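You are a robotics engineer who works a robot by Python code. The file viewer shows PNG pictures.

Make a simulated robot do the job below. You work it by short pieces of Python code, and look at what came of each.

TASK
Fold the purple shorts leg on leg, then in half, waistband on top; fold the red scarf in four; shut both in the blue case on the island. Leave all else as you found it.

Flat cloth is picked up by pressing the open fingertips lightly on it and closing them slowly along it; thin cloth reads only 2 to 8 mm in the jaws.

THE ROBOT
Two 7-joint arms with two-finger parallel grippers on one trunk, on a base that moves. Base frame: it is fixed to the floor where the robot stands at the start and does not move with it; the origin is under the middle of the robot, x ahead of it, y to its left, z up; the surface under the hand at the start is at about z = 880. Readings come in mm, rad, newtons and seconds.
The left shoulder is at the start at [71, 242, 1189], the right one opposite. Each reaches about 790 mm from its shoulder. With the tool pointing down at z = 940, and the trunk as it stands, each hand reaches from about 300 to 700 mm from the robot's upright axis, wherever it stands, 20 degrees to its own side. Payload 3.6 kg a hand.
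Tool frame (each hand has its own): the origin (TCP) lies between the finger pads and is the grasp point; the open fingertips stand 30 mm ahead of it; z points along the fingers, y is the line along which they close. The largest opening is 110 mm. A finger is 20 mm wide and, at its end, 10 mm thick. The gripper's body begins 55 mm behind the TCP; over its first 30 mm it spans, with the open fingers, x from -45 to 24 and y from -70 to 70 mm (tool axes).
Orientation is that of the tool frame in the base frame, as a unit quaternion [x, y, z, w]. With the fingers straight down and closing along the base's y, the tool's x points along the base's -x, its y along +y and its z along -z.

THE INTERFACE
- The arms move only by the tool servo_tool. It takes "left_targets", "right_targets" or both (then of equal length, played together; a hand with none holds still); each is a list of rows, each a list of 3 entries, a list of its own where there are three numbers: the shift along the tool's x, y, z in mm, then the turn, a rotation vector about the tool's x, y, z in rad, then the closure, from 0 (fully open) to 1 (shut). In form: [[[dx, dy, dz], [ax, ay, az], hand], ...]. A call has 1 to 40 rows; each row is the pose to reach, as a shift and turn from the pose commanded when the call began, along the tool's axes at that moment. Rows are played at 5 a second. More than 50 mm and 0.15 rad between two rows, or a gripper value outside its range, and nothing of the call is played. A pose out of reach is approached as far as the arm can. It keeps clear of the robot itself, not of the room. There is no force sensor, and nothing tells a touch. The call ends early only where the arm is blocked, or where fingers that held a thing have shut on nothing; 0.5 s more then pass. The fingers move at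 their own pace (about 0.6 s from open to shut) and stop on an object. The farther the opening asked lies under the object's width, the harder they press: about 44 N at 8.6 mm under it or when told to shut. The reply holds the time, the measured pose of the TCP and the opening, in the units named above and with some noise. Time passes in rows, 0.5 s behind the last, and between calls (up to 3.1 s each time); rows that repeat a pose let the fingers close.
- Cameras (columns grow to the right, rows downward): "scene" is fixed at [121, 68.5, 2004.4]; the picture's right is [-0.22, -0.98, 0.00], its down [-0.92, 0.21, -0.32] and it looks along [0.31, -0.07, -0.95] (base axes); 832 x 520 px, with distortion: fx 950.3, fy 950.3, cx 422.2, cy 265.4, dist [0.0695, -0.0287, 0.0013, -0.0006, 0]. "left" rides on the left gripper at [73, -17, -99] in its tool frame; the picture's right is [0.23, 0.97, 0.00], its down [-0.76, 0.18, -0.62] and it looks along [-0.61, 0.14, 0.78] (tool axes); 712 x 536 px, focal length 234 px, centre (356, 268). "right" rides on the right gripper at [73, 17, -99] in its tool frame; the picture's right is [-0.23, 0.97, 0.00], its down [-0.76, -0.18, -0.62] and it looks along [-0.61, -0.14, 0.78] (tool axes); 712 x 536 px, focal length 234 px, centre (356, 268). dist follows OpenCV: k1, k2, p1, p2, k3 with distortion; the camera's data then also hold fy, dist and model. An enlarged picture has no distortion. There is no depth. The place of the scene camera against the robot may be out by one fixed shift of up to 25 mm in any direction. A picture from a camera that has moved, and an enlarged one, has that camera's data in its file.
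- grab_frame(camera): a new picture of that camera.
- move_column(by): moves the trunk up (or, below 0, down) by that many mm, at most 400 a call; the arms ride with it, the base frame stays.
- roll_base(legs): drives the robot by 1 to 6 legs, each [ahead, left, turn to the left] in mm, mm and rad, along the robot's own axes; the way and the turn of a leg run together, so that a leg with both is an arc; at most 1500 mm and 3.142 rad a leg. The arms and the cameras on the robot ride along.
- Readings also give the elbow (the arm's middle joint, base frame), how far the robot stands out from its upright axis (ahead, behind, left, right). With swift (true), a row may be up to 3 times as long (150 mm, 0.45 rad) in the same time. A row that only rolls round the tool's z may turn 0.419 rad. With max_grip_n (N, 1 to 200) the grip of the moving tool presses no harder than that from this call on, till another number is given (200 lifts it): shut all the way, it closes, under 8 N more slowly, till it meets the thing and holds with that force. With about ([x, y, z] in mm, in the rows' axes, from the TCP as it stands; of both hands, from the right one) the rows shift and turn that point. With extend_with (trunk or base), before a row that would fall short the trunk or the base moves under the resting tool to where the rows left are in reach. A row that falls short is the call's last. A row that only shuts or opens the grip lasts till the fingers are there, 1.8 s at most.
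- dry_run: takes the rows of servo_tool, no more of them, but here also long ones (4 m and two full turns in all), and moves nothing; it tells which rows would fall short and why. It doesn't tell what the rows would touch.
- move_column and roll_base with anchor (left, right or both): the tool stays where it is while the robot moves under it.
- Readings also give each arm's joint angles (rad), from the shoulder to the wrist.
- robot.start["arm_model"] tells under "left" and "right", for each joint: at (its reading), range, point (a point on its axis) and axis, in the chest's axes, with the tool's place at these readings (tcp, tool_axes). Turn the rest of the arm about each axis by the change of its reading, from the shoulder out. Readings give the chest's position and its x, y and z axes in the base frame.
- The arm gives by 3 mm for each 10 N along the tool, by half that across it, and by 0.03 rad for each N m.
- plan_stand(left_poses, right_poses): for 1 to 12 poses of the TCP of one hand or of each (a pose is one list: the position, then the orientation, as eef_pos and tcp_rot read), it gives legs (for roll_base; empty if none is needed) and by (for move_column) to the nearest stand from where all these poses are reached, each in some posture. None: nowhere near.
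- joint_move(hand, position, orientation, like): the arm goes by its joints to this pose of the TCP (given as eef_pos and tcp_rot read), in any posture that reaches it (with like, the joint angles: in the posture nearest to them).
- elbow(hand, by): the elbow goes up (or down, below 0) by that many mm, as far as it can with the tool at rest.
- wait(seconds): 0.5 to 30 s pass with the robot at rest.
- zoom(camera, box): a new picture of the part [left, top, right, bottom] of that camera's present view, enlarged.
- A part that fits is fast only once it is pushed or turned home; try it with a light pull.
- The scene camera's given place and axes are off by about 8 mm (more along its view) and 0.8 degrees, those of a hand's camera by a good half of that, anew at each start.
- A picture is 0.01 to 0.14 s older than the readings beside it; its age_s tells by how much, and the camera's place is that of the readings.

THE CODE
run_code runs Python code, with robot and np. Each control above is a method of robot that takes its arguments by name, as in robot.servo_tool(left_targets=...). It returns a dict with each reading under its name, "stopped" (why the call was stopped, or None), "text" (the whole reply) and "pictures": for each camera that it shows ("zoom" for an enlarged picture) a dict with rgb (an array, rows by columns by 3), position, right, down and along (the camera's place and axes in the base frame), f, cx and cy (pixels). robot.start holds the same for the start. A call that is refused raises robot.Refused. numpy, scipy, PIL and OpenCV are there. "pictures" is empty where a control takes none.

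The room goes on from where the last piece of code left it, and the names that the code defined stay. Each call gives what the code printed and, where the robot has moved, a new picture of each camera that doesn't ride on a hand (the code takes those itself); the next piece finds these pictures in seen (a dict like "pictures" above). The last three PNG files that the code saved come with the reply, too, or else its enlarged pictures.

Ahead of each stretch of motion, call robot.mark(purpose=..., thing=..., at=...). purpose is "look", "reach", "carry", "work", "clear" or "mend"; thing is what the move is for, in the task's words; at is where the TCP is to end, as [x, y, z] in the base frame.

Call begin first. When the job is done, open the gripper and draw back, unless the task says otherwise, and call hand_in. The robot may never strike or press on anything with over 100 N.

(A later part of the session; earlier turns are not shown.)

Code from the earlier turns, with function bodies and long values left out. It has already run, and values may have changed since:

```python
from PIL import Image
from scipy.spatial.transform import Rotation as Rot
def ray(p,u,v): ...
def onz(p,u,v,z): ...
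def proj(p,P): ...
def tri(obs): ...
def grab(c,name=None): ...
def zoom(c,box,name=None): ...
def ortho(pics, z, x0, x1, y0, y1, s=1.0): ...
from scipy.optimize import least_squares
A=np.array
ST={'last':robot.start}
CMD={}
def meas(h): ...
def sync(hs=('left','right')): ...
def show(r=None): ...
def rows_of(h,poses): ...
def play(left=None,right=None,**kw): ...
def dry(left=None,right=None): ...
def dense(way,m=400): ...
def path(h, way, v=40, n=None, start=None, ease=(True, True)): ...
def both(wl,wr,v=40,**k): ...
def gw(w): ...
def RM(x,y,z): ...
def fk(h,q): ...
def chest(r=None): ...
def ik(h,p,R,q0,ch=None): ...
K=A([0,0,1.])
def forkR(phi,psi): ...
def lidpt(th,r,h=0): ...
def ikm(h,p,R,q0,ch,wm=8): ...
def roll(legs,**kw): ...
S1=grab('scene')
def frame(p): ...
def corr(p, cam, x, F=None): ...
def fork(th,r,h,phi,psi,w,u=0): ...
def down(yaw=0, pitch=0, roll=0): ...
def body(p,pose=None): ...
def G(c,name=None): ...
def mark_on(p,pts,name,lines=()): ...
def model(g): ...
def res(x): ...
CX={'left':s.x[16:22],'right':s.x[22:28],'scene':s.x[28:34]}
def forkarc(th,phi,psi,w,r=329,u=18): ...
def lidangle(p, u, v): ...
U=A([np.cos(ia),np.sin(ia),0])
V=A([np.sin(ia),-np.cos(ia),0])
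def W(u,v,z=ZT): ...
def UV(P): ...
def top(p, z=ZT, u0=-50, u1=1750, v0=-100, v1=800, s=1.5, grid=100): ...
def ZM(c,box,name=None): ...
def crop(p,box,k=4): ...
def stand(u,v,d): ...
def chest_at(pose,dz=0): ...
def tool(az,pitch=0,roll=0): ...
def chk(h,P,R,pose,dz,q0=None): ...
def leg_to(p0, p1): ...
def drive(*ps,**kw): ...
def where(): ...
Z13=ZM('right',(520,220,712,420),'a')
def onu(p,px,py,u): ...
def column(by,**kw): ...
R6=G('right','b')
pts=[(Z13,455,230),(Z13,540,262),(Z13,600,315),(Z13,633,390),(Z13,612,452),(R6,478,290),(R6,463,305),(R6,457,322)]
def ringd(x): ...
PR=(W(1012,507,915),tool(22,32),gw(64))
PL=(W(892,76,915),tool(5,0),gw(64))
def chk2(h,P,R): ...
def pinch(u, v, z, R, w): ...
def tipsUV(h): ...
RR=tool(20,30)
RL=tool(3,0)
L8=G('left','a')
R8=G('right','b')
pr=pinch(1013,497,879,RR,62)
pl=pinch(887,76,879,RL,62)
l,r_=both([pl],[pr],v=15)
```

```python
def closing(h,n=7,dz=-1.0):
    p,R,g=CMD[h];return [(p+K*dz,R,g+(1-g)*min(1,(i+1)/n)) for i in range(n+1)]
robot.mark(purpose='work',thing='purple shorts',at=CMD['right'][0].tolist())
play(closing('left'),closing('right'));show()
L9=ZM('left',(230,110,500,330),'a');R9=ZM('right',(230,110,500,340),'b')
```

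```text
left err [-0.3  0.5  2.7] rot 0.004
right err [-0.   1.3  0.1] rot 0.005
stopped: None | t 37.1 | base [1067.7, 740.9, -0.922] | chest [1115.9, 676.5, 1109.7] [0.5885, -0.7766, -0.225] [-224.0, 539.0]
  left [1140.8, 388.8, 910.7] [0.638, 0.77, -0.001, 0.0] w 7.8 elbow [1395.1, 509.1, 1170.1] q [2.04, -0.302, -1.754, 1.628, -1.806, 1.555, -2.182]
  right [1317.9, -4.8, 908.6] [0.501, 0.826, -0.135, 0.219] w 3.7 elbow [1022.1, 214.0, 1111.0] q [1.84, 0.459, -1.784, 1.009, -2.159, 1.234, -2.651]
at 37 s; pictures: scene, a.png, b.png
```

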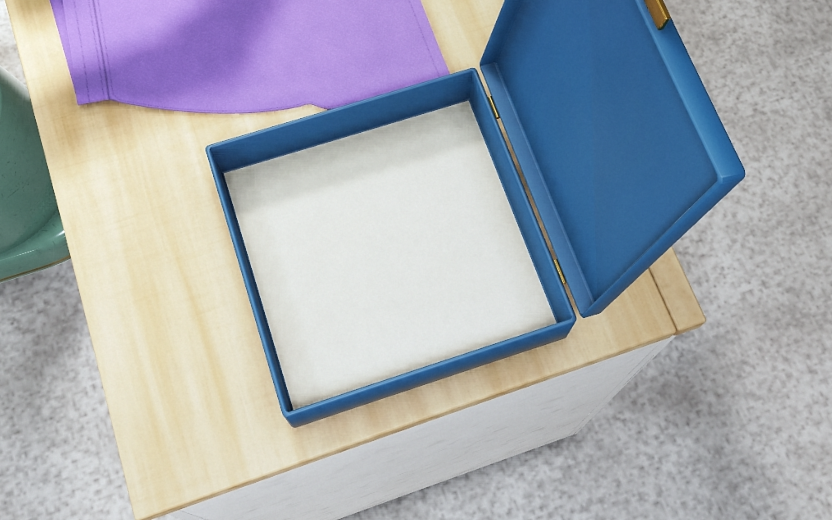

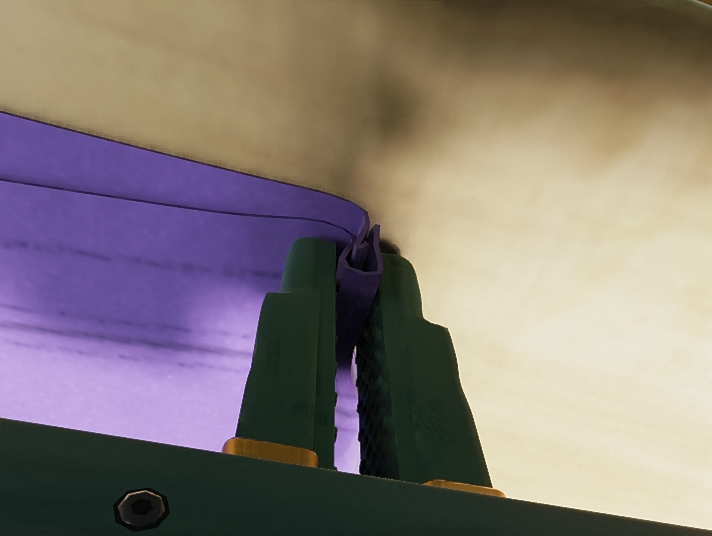

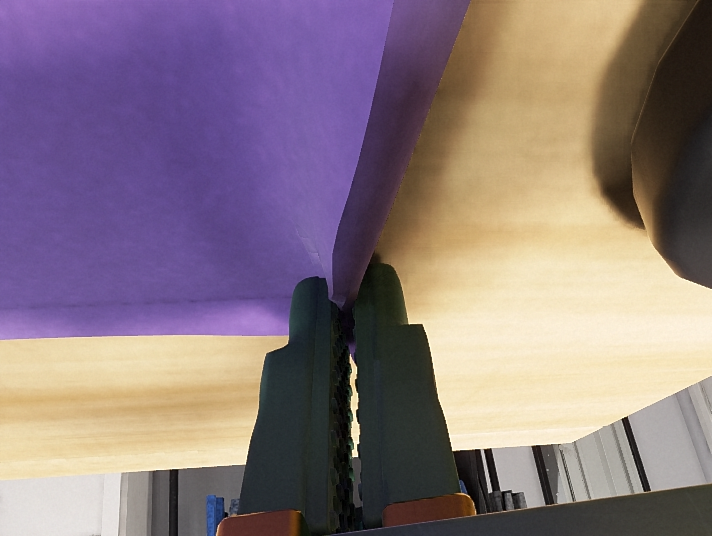

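```python
def SCN(): return corr(grab('scene'),'scene',CX['scene'])
S2=SCN();S1c=corr(S1,'scene',CX['scene'])
Image.fromarray(np.hstack([top(S1c,z=885,u0=340,u1=760,v0=-20,v1=620,s=.8,grid=50),top(S2,z=885,u0=340,u1=760,v0=-20,v1=620,s=.8,grid=50)])).save('a.png')
def chest_now_at(pose):
    x,y,t=ST['last']['robot x, y, heading'];c,C=chest();Rz=Rot.from_rotvec([0,0,pose[2]-t]).as_matrix()
    return A([pose[0],pose[1],0])+Rz@(c-A([x,y,0])),Rz@C
def chk3(h,P,pose,q0=None,pr=True):
    q,e,pts,mg=ikm(h,P[0],P[1],A(ST['last'][h+'_joint angles']) if q0 is None else q0,chest_now_at(pose))
    if pr: print('  ',h,UV(P[0]),'err %.0f'%e,np.round(q,2).tolist(),'m %.2f j%d'%(mg.min(),mg.argmin()+1),'elb',UV(pts[3]),'wr',UV(pts[5]))
    return q,e,mg
cur=ST['last']['robot x, y, heading']
SL=pinch(790,78,992,tool(3,0,-22),0);SR=pinch(820,502,1085,tool(22,40),0)
EL=pinch(594,84,895,tool(0,0,-5),0);ER=pinch(487,512,895,tool(0,22),0)
print('old');chk3('left',SL,cur);chk3('right',SR,cur)
for st in [(600,-275,22),(620,-280,28),(570,-278,26),(590,-268,16)]:
    print(st);ps=stand(*st)
    for h,P in (('left',SL),('right',SR),('left',EL),('right',ER)): chk3(h,P,ps)
```

```text
old
   left [ 801.2   77.4 1019.8] err 0 [2.15, -0.31, -1.54, 1.55, -1.53, 1.33, -2.15] m 0.09 j2 elb [1146.1  -20.1 1205.2] wr [ 872.4   73.7 1196. ]
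   right [ 815.4  490.5 1113.8] err 0 [2.56, 0.97, -2.2, 1.47, -1.89, 1.22, -2.88] m 0.12 j7 elb [ 562.7  177.3 1227.6] wr [ 769.7  377.2 1259.2]
(600, -275, 22)
   left [ 801.2   77.4 1019.8] err 0 [2.04, 0.63, -1.54, 2.06, -1.59, 1.53, -2.5] m 0.45 j4 elb [1108.2  -92.2 1171. ] wr [ 872.3   73.7 1196. ]
   right [ 815.4  490.5 1113.8] err 9 [2.16, -0.1, -2.1, 0.39, -1.59, 1.24, -2.98] m 0.02 j7 elb [ 573.5  159.5 1200.3] wr [ 764.9  369.7 1255.2]
   left [596.6  84.  924.9] err 0 [1.91, -0.17, -1.63, 1.73, -1.97, 1.67, -2.14] m 0.23 j2 elb [ 897.8   36.4 1137.6] wr [ 613.2   84.  1114.1]
   right [487.  509.1 926.2] err 0 [2.09, 0.73, -2.14, 1.15, -1.83, 1.23, -2.68] m 0.32 j7 elb [ 327.1  204.  1161.5] wr [ 487.   438.  1102.3]
(620, -280, 28)
   left [ 801.2   77.4 1019.8] err 0 [2.02, 0.42, -1.52, 1.93, -1.6, 1.54, -2.53] m 0.48 j7 elb [1104.5  -97.5 1171.8] wr [ 872.3   73.7 1196. ]
   right [ 815.4  490.5 1113.8] err 0 [2.26, 0.22, -2.09, 0.79, -1.73, 1.22, -2.8] m 0.20 j7 elb [ 548.5  192.6 1230. ] wr [ 769.6  377.2 1259.2]
   left [596.6  84.  924.9] err 0 [1.89, -0.35, -1.61, 1.54, -1.99, 1.7, -2.26] m 0.05 j2 elb [ 891.8    6.7 1130.2] wr [ 613.3   84.  1114.1]
   right [487.  509.1 926.2] err 0 [2.15, 0.97, -2.17, 1.27, -1.91, 1.25, -2.69] m 0.31 j7 elb [ 326.8  203.4 1158.3] wr [ 487.   438.  1102.3]
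(570, -278, 26)
   left [ 801.2   77.4 1019.8] err 0 [2.04, 0.6, -1.56, 1.97, -1.57, 1.57, -2.65] m 0.35 j7 elb [1083.9 -122.3 1171.3] wr [ 872.3   73.7 1196. ]
   right [ 815.4  490.5 1113.8] err 10 [2.14, -0.08, -2.12, 0.35, -1.59, 1.26, -2.98] m 0.02 j7 elb [ 570.6  161.3 1196.1] wr [ 763.6  368.9 1254.8]
   left [596.6  84.  924.9] err 0 [1.91, -0.16, -1.63, 1.72, -1.96, 1.66, -2.23] m 0.24 j2 elb [ 892.3   11.  1138.7] wr [ 613.2   84.  1114.1]
   right [487.  509.1 926.2] err 0 [2.05, 0.81, -2.05, 1.2, -1.96, 1.3, -2.64] m 0.37 j7 elb [ 309.2  215.  1151.9] wr [ 487.   438.  1102.3]
(590, -268, 16)
   left [ 801.2   77.4 1019.8] err 0 [2.07, 0.83, -1.56, 2.19, -1.58, 1.53, -2.46] m 0.32 j4 elb [1113.9  -83.5 1169. ] wr [ 872.3   73.8 1196. ]
   right [ 815.4  490.5 1113.8] err 30 [2.13, -0.26, -2.06, 0.3, -1.59, 1.21, -2.98] m 0.02 j7 elb [ 562.7  138.5 1187.9] wr [ 750.3  351.2 1246.1]
   left [596.6  84.  924.9] err 0 [1.98, -0.02, -1.69, 1.89, -1.89, 1.56, -1.99] m 0.38 j2 elb [ 898.4   65.8 1160.1] wr [ 613.2   84.  1114.1]
   right [487.  509.1 926.2] err 0 [2.04, 0.52, -2.11, 1.01, -1.77, 1.23, -2.71] m 0.29 j7 elb [ 333.4  198.9 1157.9] wr [ 487.   437.9 1102.3]
at 37 s; pictures: a.png
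```

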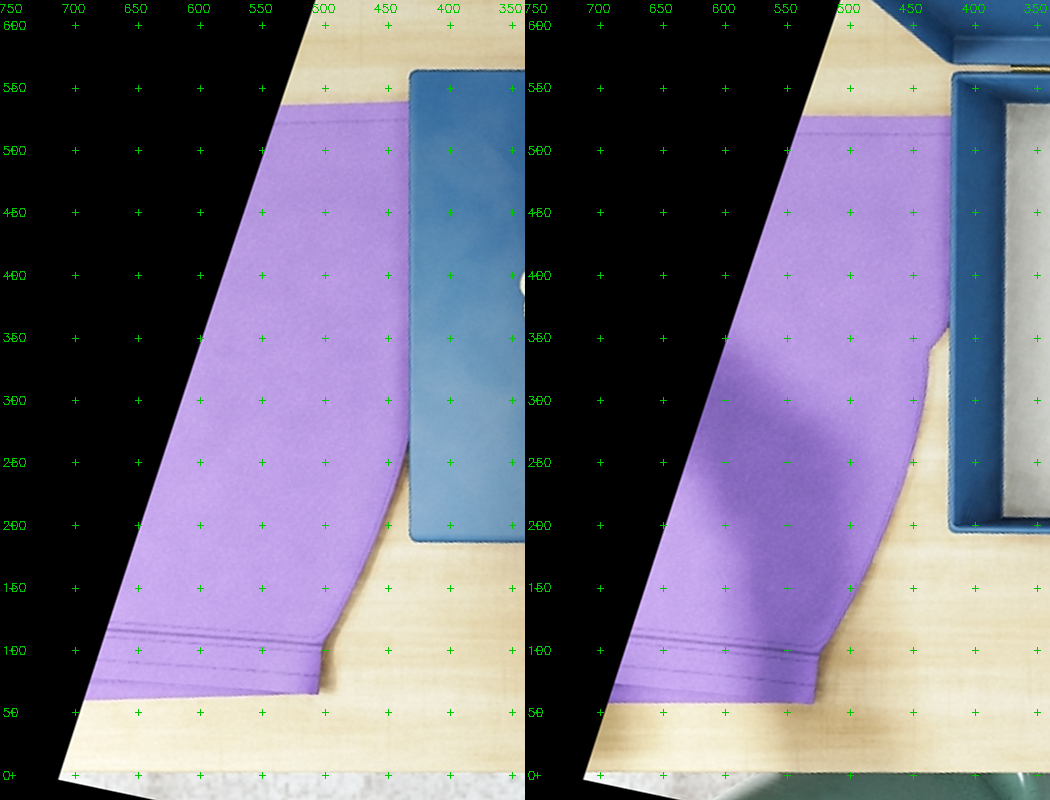

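```python
def foldway(a,b,fs,Rs,hs=None,z0=880,z1=892):
    # pinch goes from a to b (u,v); fs = share of the way
    a=A(a,float);b=A(b,float);R_=np.linalg.norm(b-a)/2;out=[]
    for i,f in enumerate(fs):
        h=np.interp(f,[0,.05,.15,.275,.375,.5,.625,.75,.875,.96,1],[0,.22,.48,.70,.80,.85,.79,.62,.38,.16,0])*R_
        p=a+(b-a)*f;out.append(pinch(p[0],p[1],z0+(z1-z0)*f+h,Rs(f),0))
    return out
tl=lambda f:tool(np.interp(f,[0,1],[3,0]),0,np.interp(f,[0,.35,.6,1],[0,-22,-12,0]))
tr=lambda f:tool(np.interp(f,[0,.4,1],[20,20,-5]),np.interp(f,[0,.4,1],[30,38,22]))
aL,bL=(887,76),(592,78);aR,bR=(1013,497),(470,500)
wl=foldway(aL,bL,[.04,.13,.24,.34],tl);wr=foldway(aR,bR,[.05,.15,.275,.40],tr)
l,r_=both(wl,wr,v=32);print(len(l),dry(left=l,right=r_)['text'])
robot.mark(purpose='work',thing='purple shorts',at=wr[-1][0].tolist())
play(l,r_);show()
L10=G('left','a');R10=G('right','b')
```

```text
13 every row is in reach
left err [ 0.8 -0.4 -0.1] rot 0.005
right err [ 0.1 -0.3 -1.8] rot 0.006
stopped: None | t 40.3 | base [1067.7, 740.8, -0.922] | chest [1116.2, 675.7, 1109.7] [0.5884, -0.7764, -0.2259] [-224.0, 539.0]
  left [1053.3, 375.9, 1024.8] [0.636, 0.749, -0.14, -0.121] w 7.8 elbow [1382.9, 509.0, 1182.1] q [2.056, -0.335, -1.447, 1.525, -1.691, 1.487, -2.187]
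  right [1100.9, -32.4, 1132.1] [0.491, 0.809, -0.166, 0.278] w 3.7 elbow [823.9, 238.0, 1202.0] q [2.412, 1.042, -1.888, 1.436, -2.072, 1.494, -3.018]
at 41 s; pictures: scene, a.png, b.png
```

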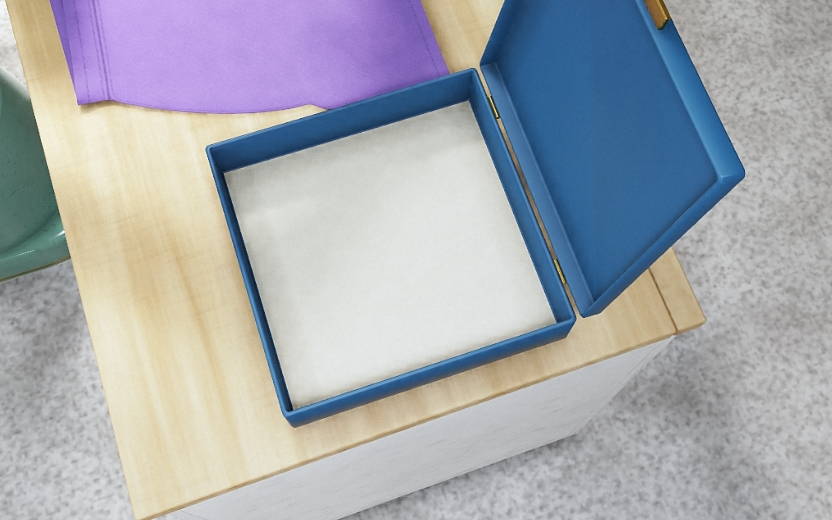

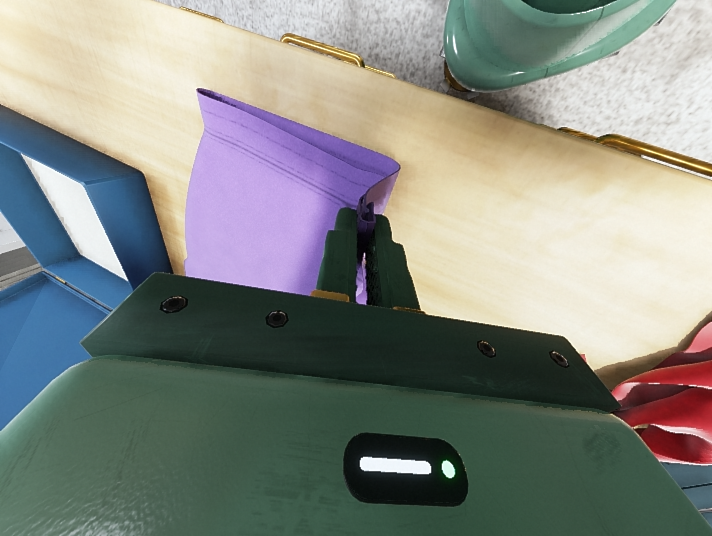

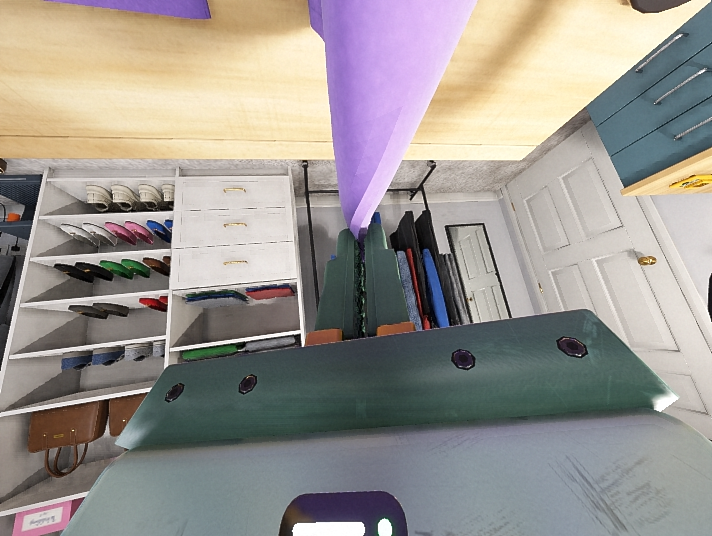

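```python
robot.mark(purpose='work',thing='purple shorts',at=CMD['right'][0].tolist())
drive(stand(605,-283,26),anchor='both');print(tipsUV('left'),tipsUV('right'))
L11=G('left','a');R11=G('right','b');S3=SCN()
Image.fromarray(np.hstack([top(L11,z=884,u0=340,u1=860,v0=-20,v1=620,s=.8,grid=50),top(R11,z=884,u0=340,u1=860,v0=-20,v1=620,s=.8,grid=50)])).save('c.png')
```

```text
stopped: None | t 46.3 | base [811.3, 710.6, -0.987] | chest [859.1, 642.9, 1111.7] [0.5383, -0.8125, -0.224] [-225.0, 538.0]
  left [1053.7, 378.9, 1024.7] [0.636, 0.75, -0.138, -0.122] w 7.8 elbow [1325.8, 590.2, 1167.2] q [1.995, 0.483, -1.485, 1.946, -1.634, 1.614, -2.574]
  right [1102.5, -29.5, 1131.8] [0.493, 0.807, -0.17, 0.276] w 3.7 elbow [823.1, 242.9, 1213.0] q [2.161, 0.119, -1.798, 0.569, -1.993, 1.442, -2.974]
stand u,v,d [ 602.3 -286.8] 25.9
[array([791.9,  74.4, 995.3]), array([784.7,  74.6, 998.1])] [array([ 799.4,  495.2, 1102.6]), array([ 795.9,  496.4, 1102.6])]
at 47 s; pictures: scene, a.png, b.png, c.png
```

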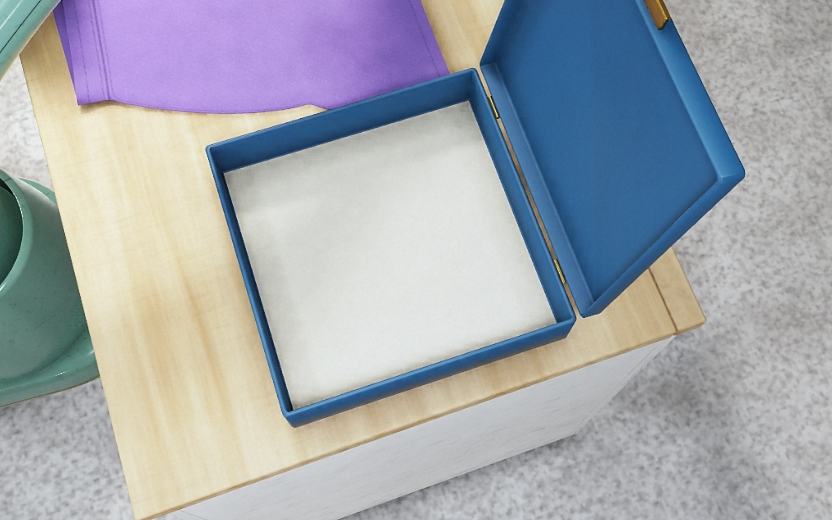

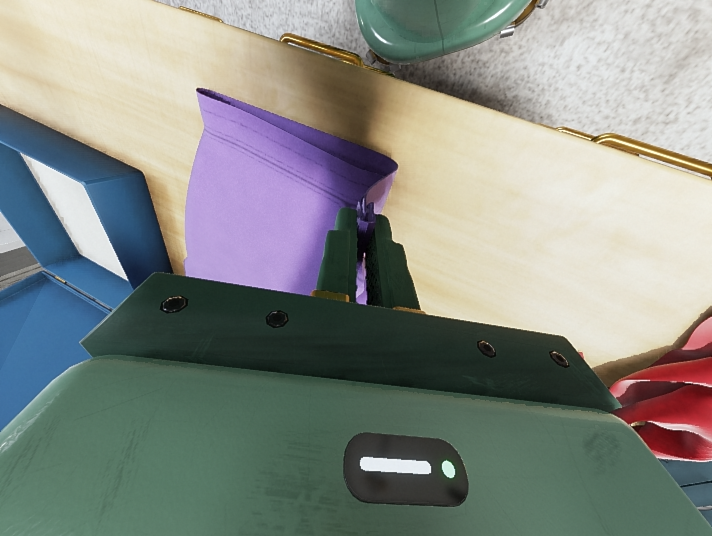

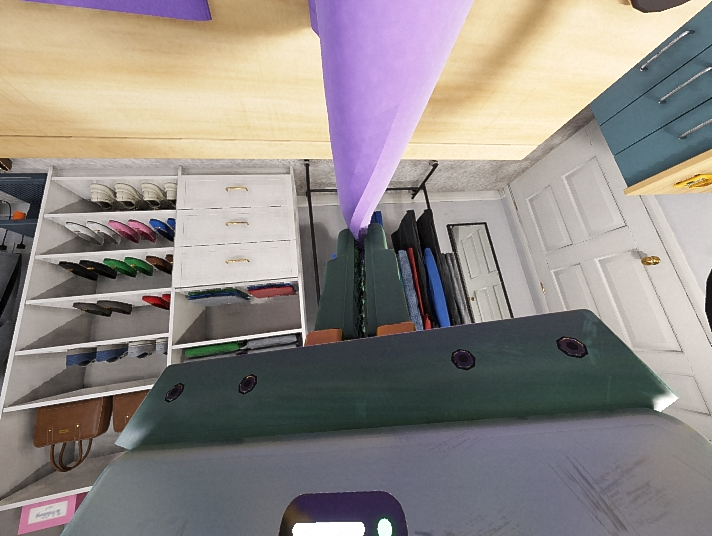

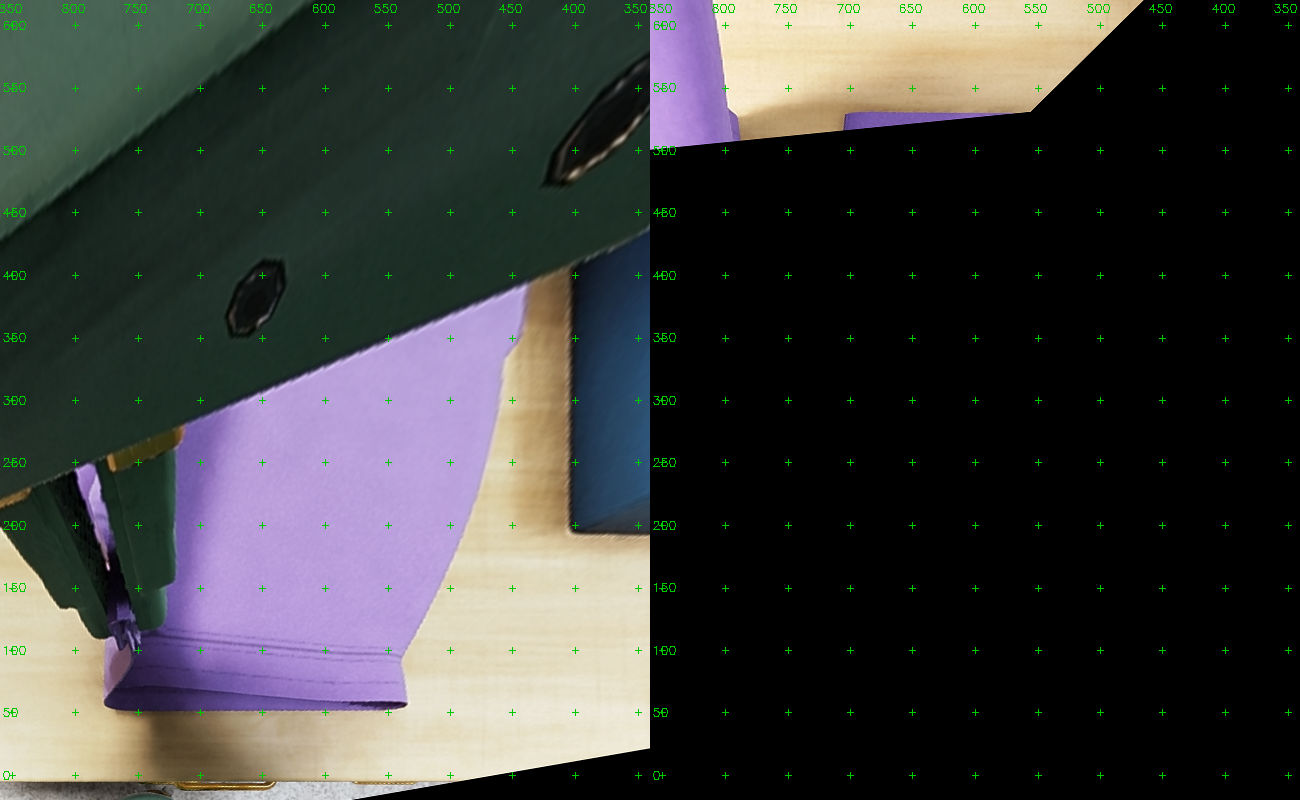

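```python
for h in ('left','right'): CMD[h]=(CMD[h][0],CMD[h][1],1.0)
bL=(594,77);bR=(474,506)
tr=lambda f:tool(np.interp(f,[0,.4,1],[20,20,-5]),np.interp(f,[0,.4,1],[30,38,20]))
wl=foldway(aL,bL,[.48,.62,.76,.90],tl);wr=foldway(aR,bR,[.52,.64,.78,.93],tr)
l,r_=both(wl,wr,v=32);print(len(l),dry(left=l,right=r_)['text'])
robot.mark(purpose='work',thing='purple shorts',at=wr[-1][0].tolist())
play(l,r_);show();print(tipsUV('left'),tipsUV('right'))
L11=G('left','a');R11=G('right','b');S3=SCN()
Image.fromarray(np.hstack([top(L11,z=886,u0=340,u1=860,v0=-20,v1=620,s=.8,grid=50),top(R11,z=886,u0=340,u1=860,v0=-20,v1=620,s=.8,grid=50)])).save('c.png')
```

```text
13 every row is in reach
left err [-0.2 -0.1  0.5] rot 0.002
right err [-0.4  0.1 -0.6] rot 0.007
stopped: None | t 50.2 | base [811.3, 710.6, -0.987] | chest [858.7, 642.9, 1111.8] [0.5384, -0.8125, -0.2236] [-225.0, 538.0]
  left [881.2, 352.9, 967.4] [0.656, 0.754, -0.019, -0.017] w 7.8 elbow [1153.0, 470.9, 1193.0] q [2.091, -0.202, -1.639, 1.667, -1.775, 1.639, -2.243]
  right [824.7, -83.6, 985.8] [0.659, 0.727, -0.128, 0.145] w 3.7 elbow [611.1, 192.1, 1169.0] q [2.114, 0.841, -1.95, 1.192, -2.04, 1.487, -2.726]
[array([627.1,  77. , 937.2]), array([619.3,  77.1, 937.6])] [array([513.3, 505.4, 954.6]), array([509.6, 505.3, 954.6])]
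at 50 s; pictures: scene, a.png, b.png, c.png
```

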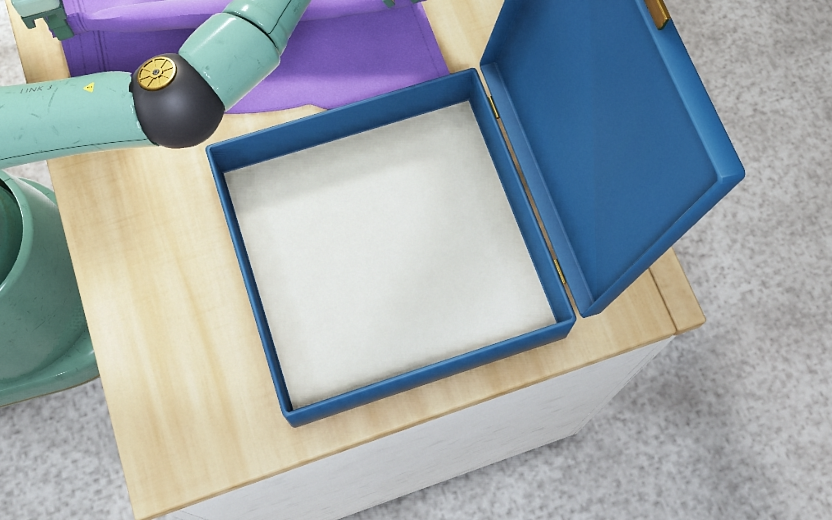

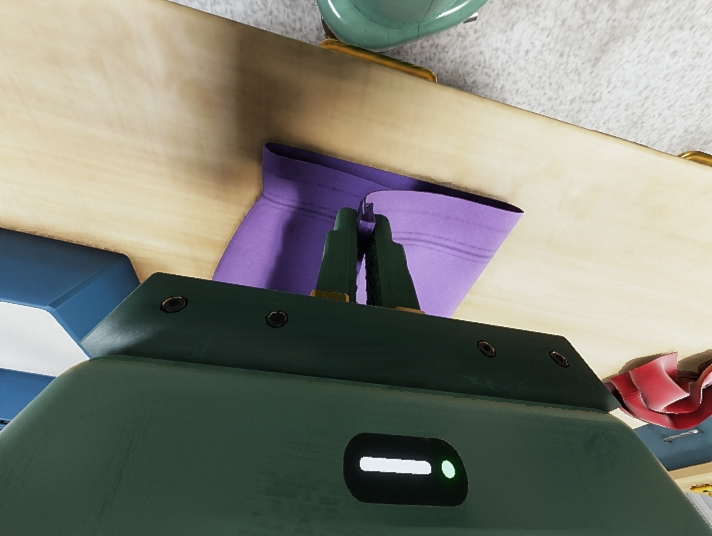

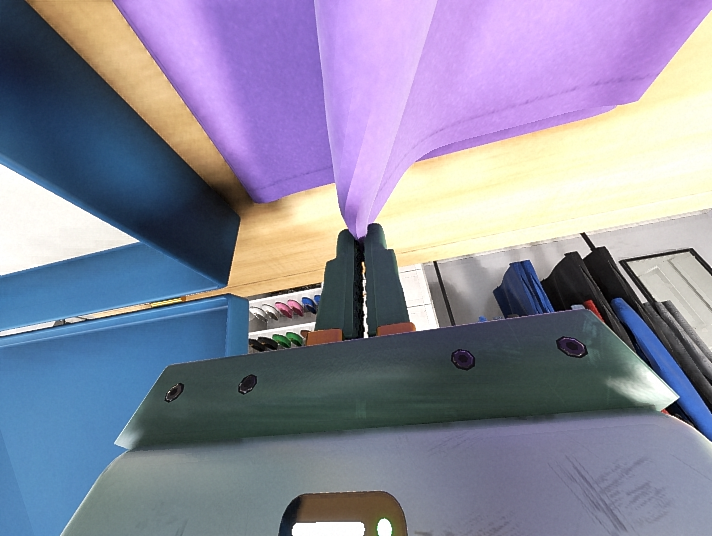

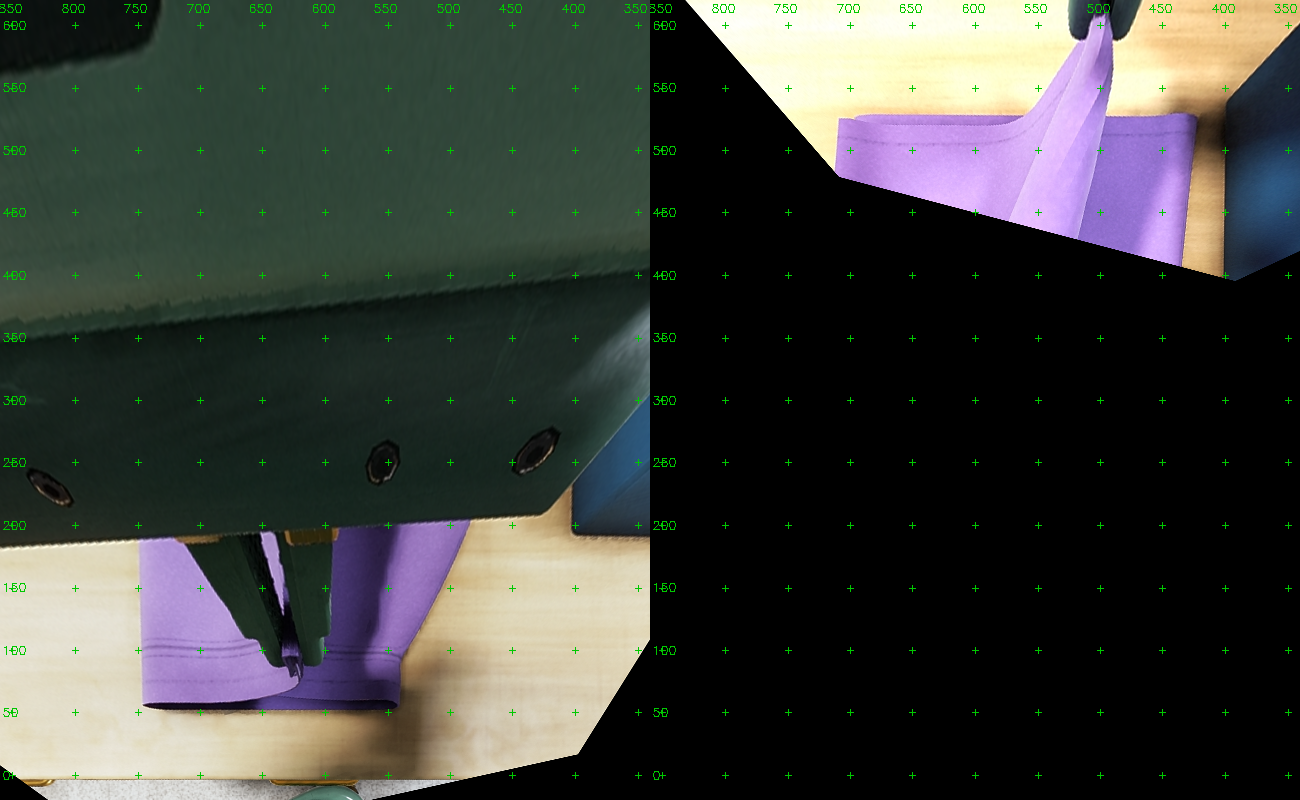

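```python
EL=pinch(588,75,897,tool(0,0,0),0);ER=pinch(467,513,897,tool(-5,18),0)
l,r_=both([pinch(602,76,915,tool(0,0,0),0),EL],[pinch(483,511,925,tool(-4,20),0),ER],v=18)
robot.mark(purpose='work',thing='purple shorts',at=ER[0].tolist())
play(l,r_);print(tipsUV('left'),tipsUV('right'))
L11=G('left','a');R11=G('right','b');S3=SCN()
Image.fromarray(np.hstack([top(L11,z=886,u0=340,u1=860,v0=-20,v1=620,s=.8,grid=50),top(R11,z=886,u0=340,u1=860,v0=-20,v1=620,s=.8,grid=50)])).save('c.png')
```

```text
left err [ 0.  -0.6  0.2] rot 0.005
right err [-0.8  0.3 -0.7] rot 0.005
[array([591.9,  75.4, 897.2]), array([584.1,  75.4, 897.2])] [array([468.1, 512.6, 896.3]), array([464.4, 512.3, 896.3])]
at 52 s; pictures: scene, a.png, b.png, c.png
```

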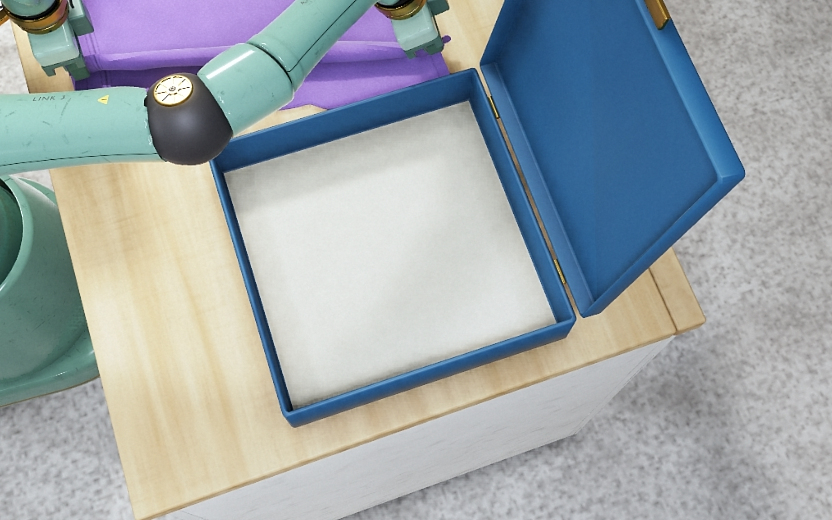

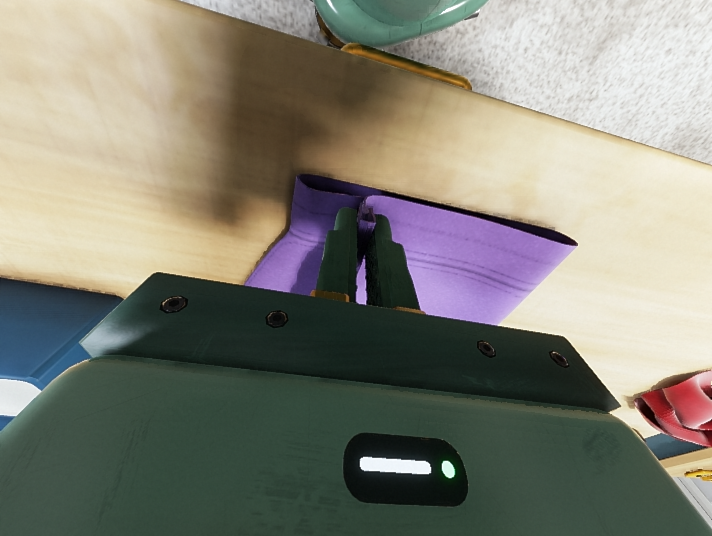

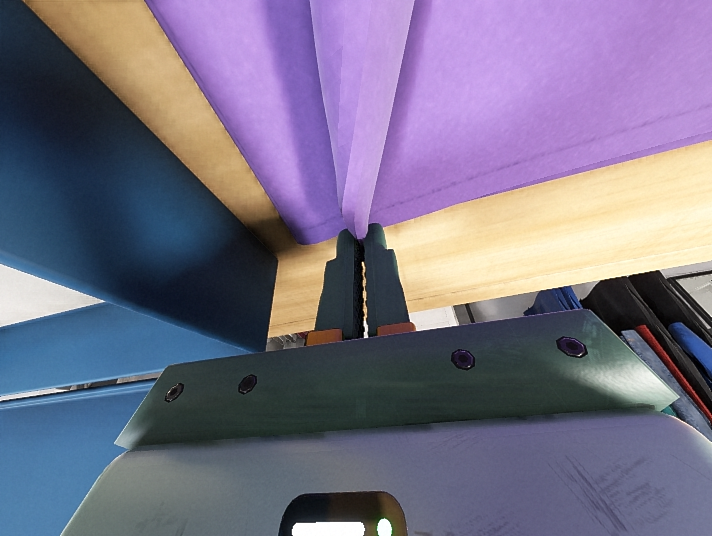

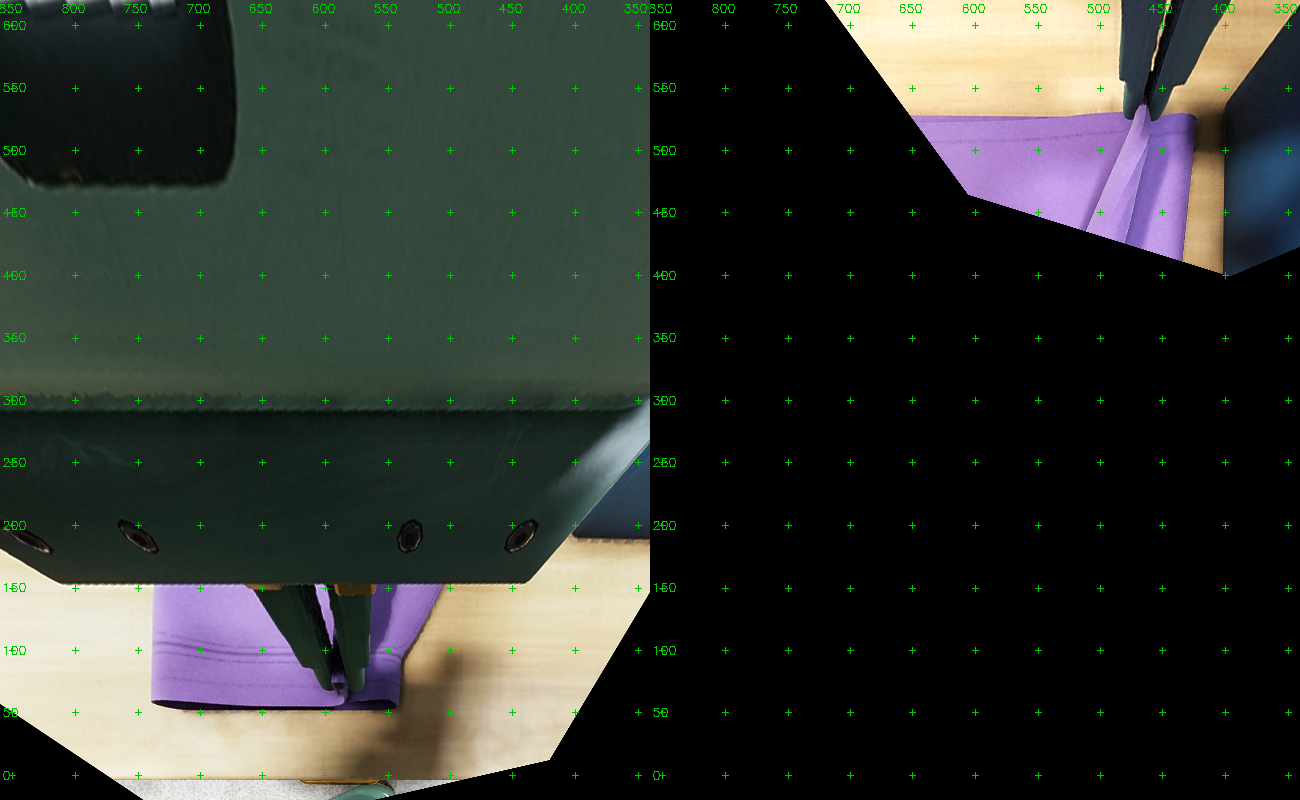

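```python
EL2=pinch(571,75,901,tool(0,0,0),46);ER2=pinch(457,513,901,tool(-5,18),34)
l,r_=both([EL2],[ER2],v=7)
robot.mark(purpose='clear',thing='purple shorts',at=ER2[0].tolist())
play(l,r_);print(tipsUV('left'),tipsUV('right'))
L11=ZM('left',(200,100,520,340),'a');R11=ZM('right',(200,60,540,340),'b')
```

```text
left err [-0.8 -0.2  0.3] rot 0.004
right err [-0.4 -0.9 -0.2] rot 0.004
[array([593. ,  75. , 901.4]), array([547.5,  75.2, 901.2])] [array([473.2, 515.2, 900.8]), array([439.7, 512.4, 900.8])]
at 54 s; pictures: scene, a.png, b.png
```

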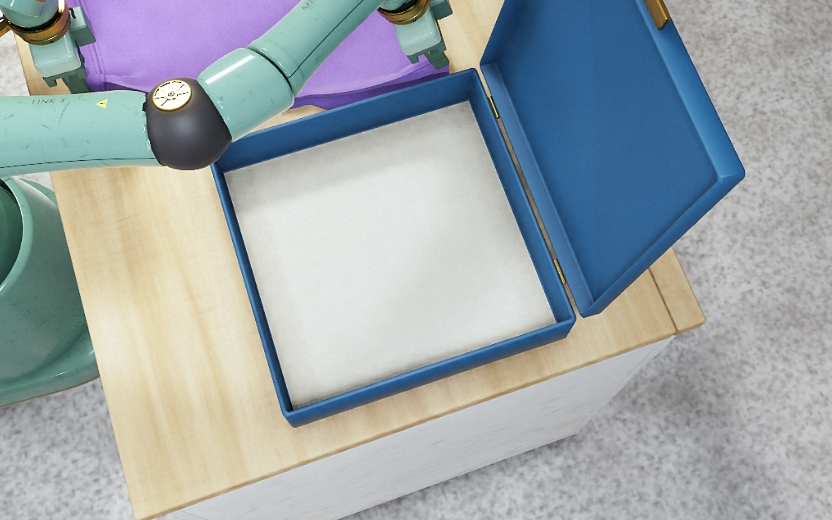

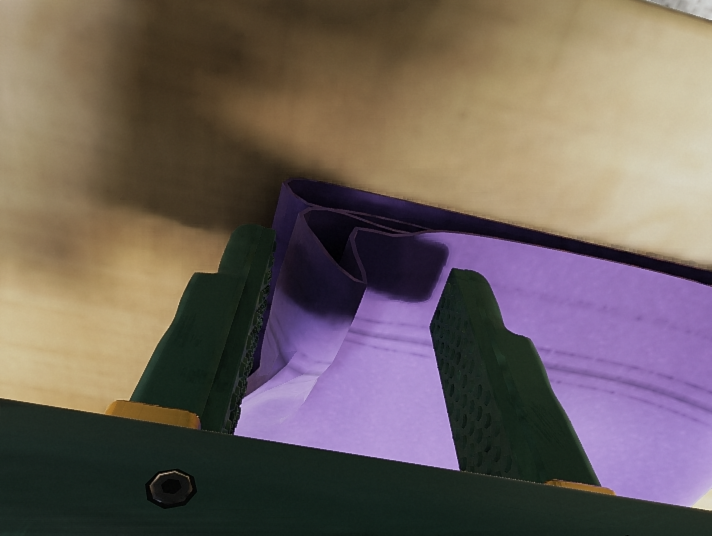

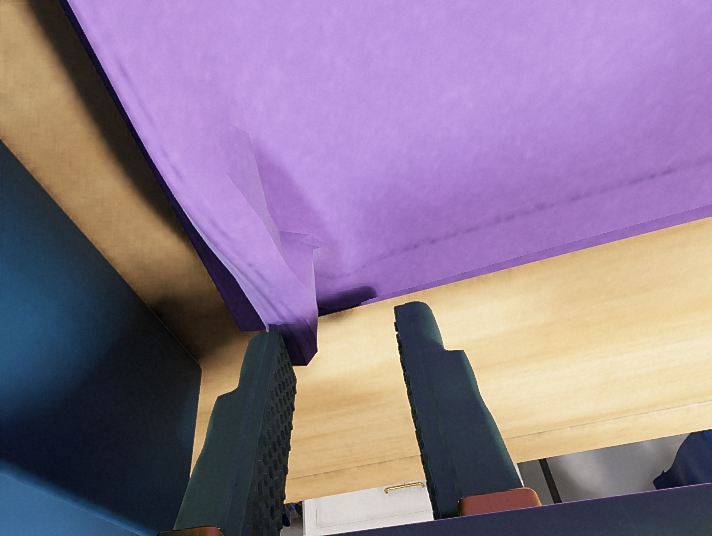

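```python
wl=[pinch(560,72,950,tool(0,0,0),50),pinch(680,40,1070,tool(0,6,0),56),pinch(790,20,1130,tool(6,12),60)]
wr=[pinch(452,505,960,tool(-3,16),36),pinch(520,330,1080,tool(20,12),50),pinch(640,110,1150,tool(45,10),60)]
l,r_=both(wl,wr,v=44);print(len(l),dry(left=l,right=r_)['text'])
robot.mark(purpose='clear',thing='purple shorts',at=wr[-1][0].tolist())
play(l,r_);show()
L12=G('left','a');R12=G('right','b');S3=SCN()
Image.fromarray(np.hstack([top(x,z=888,u0=340,u1=860,v0=-20,v1=620,s=.9,grid=50) for x in (L12,R12,S3)])).save('c.png')
```

```text
15 left hand would fall short: row 2, 3 (row 2: joint 2 at its end (1 is at the shoulder); short by 10.0 mm and 0.035 rad; another posture of the arm reaches the last pose; with extend_with the robot looks for a place from which the rows are in reach)
left err [-214.9  -80.8 -212.1] rot 0.228
right err [-137.4 -417.7 -207.1] rot 0.854
stopped: None | t 55.2 | base [811.3, 710.6, -0.987] | chest [858.1, 643.0, 1111.6] [0.5384, -0.8126, -0.2234] [-225.0, 538.0]
  left [823.3, 347.8, 949.1] [0.651, 0.759, -0.002, -0.003] w 48.5 elbow [1092.9, 452.9, 1162.9] q [2.004, -0.41, -1.607, 1.487, -1.911, 1.761, -2.236]
  right [766.2, -97.7, 974.0] [0.675, 0.724, -0.097, 0.107] w 33.7 elbow [595.0, 194.0, 1160.9] q [2.096, 0.894, -1.962, 1.061, -1.96, 1.543, -2.927]
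at 55 s; pictures: scene, a.png, b.png, c.png
```

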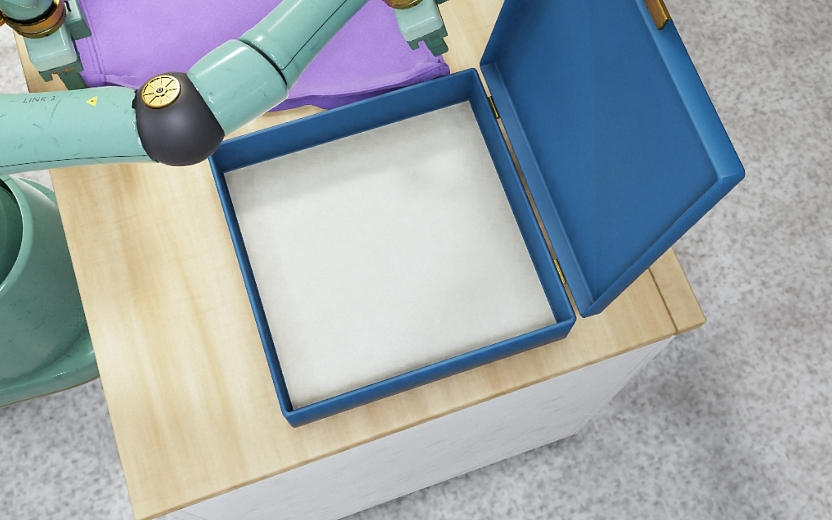

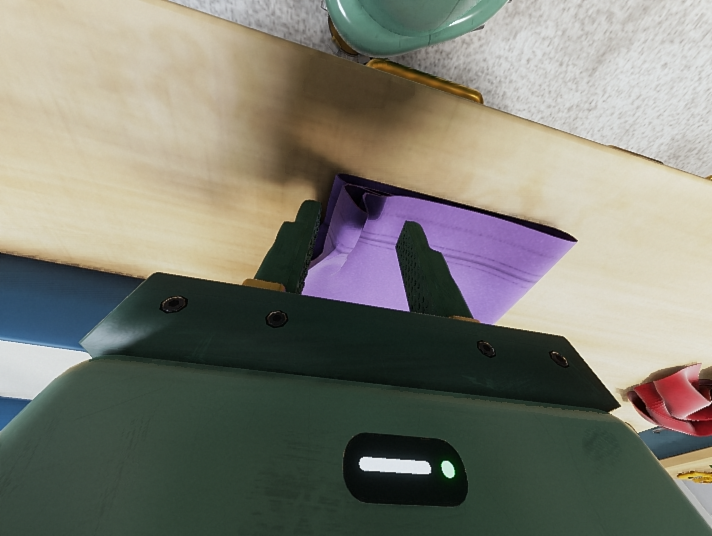

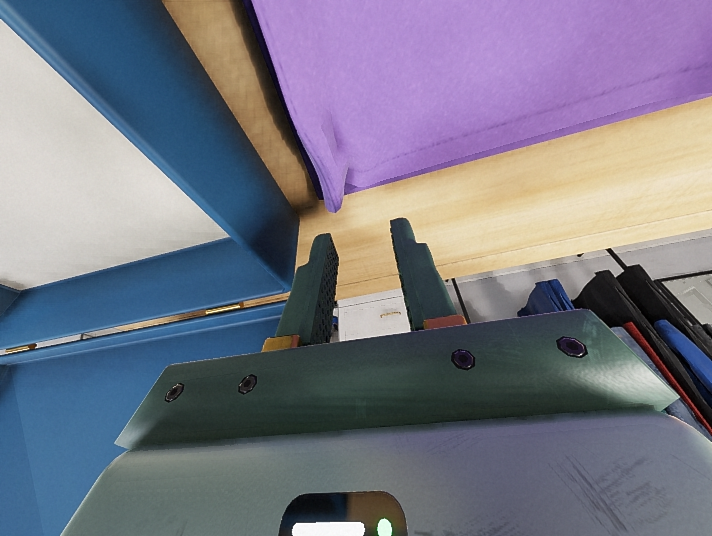

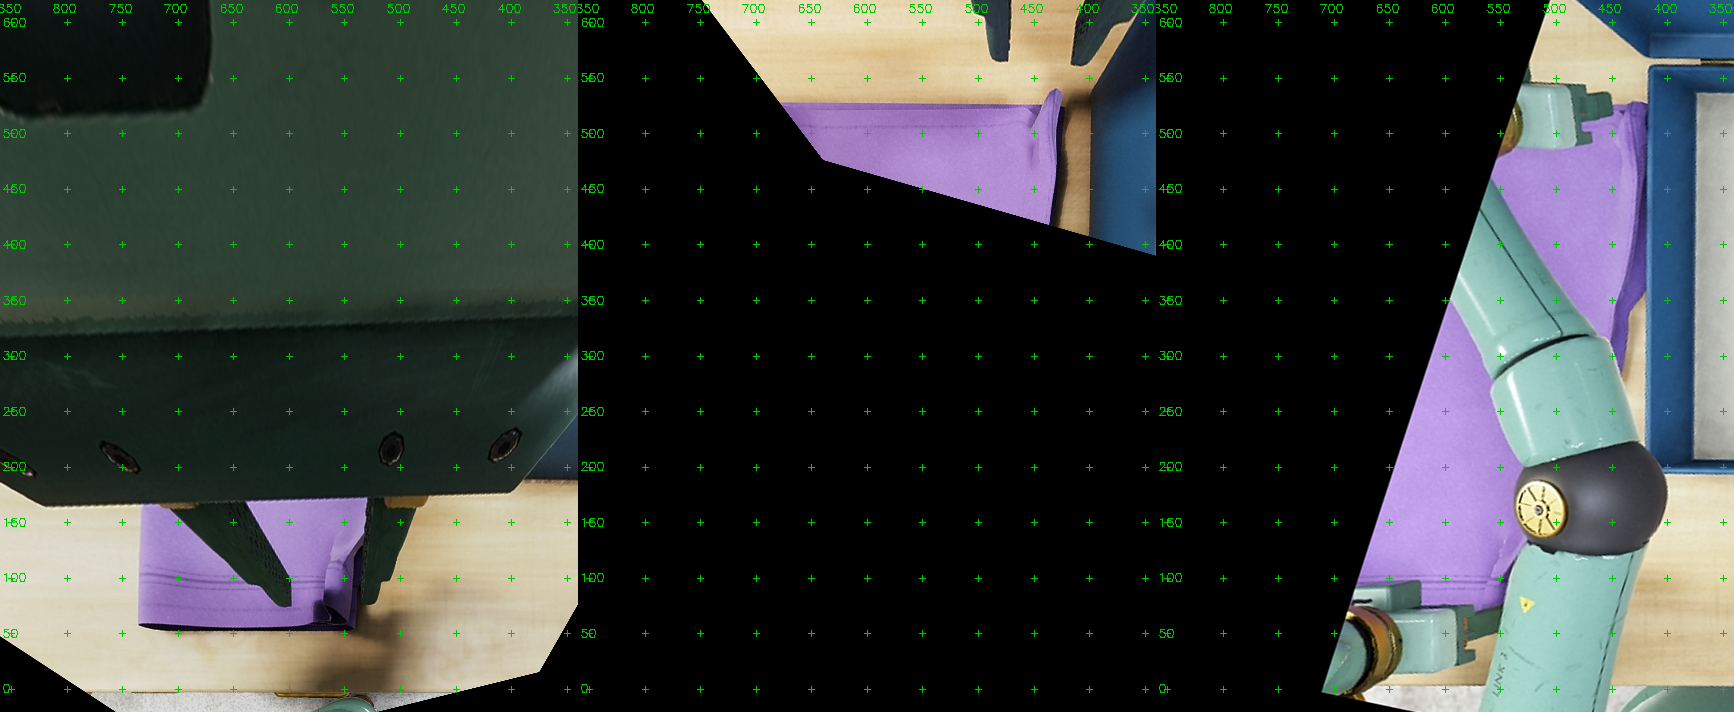

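```python
def play(left=None,right=None,check=True,**kw):
    n=max(len(left or []),len(right or []))
    P={h:(list(x)+[x[-1]]*(n-len(x))) for h,x in (('left',left),('right',right)) if x}
    for i in range(0,n,40):
        rows={h+'_targets':rows_of(h,x[i:i+40]) for h,x in P.items()}
        if check:
            t=robot.dry_run(**rows)['text']
            if 'every row is in reach' not in t: raise RuntimeError('not played: '+t)
        r=robot.servo_tool(**rows,**kw);ST['last']=r
        for h,x in P.items():
            e=x[i:i+40][-1]; CMD[h]=(A(e[0],float),e[1],e[2])
        off=max(np.linalg.norm(meas(h)[0]-CMD[h][0]) for h in P)
        if r['stopped'] is not None or off>14:
            print('STOP',r['text']); sync(P.keys()); raise RuntimeError('ended early')
    for h in P:
        p,R=meas(h); print(h,'err',p-CMD[h][0],'rot',round((R.inv()*CMD[h][1]).magnitude(),3),'w',r[h+'_width'])
    return r
print(ST['last']['text'][-400:])
sync();CMD['left']=(CMD['left'][0],CMD['left'][1],gw(48));CMD['right']=(CMD['right'][0],CMD['right'][1],gw(34))
wl=[pinch(610,65,965,tool(0,2,0),50),pinch(700,40,1060,tool(0,6,0),56),pinch(790,20,1130,tool(6,12),60)]
wr=[pinch(530,330,1070,tool(20,12),50),pinch(640,110,1150,tool(45,10),60)]
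l,r_=both(wl,wr,v=44)
robot.mark(purpose='clear',thing='purple shorts',at=wr[-1][0].tolist())
play(l,r_);show()
L12=G('left','a');R12=G('right','b');S3=SCN()
Image.fromarray(np.hstack([top(x,z=888,u0=340,u1=860,v0=-20,v1=620,s=.9,grid=50) for x in (L12,R12,S3)])).save('c.png')
```

```text
0, 1160.9]
left joints allow a turn about the tool's z of: [0.698, -5.236]
right joints allow a turn about the tool's z of: [6.109, 0.0]
trunk travel left (down, up): [-225.0, 538.0]
robot x, y, heading: [811.3, 710.6, -0.987]
stands out: [680.0, 310.0, 310.0, 540.0]
chest position: [858.1, 643.0, 1111.6]
chest axes: [[0.5384, -0.8126, -0.2234], [0.8336, 0.5523, 0.0002], [0.1232, -0.1863, 0.9747]]
left err [ 0.2 -0.2 -0.3] rot 0.004 w 60.7
right err [ 1.6 -0.2 -1.3] rot 0.005 w 59.6
stopped: None | t 58.5 | base [811.3, 710.6, -0.987] | chest [858.2, 642.9, 1111.6] [0.5384, -0.8125, -0.2236] [-225.0, 538.0]
  left [1038.4, 428.4, 1160.9] [0.615, 0.781, -0.065, 0.08] w 60.7 elbow [1276.1, 607.0, 1287.2] q [2.414, 0.37, -1.351, 1.97, -1.752, 2.049, -2.484]
  right [905.2, 319.8, 1179.8] [0.32, 0.944, -0.03, 0.081] w 59.6 elbow [614.9, 249.0, 1296.0] q [2.618, 0.702, -1.578, 2.021, -1.613, 2.053, -2.791]
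at 58 s; pictures: scene, a.png, b.png, c.png
```

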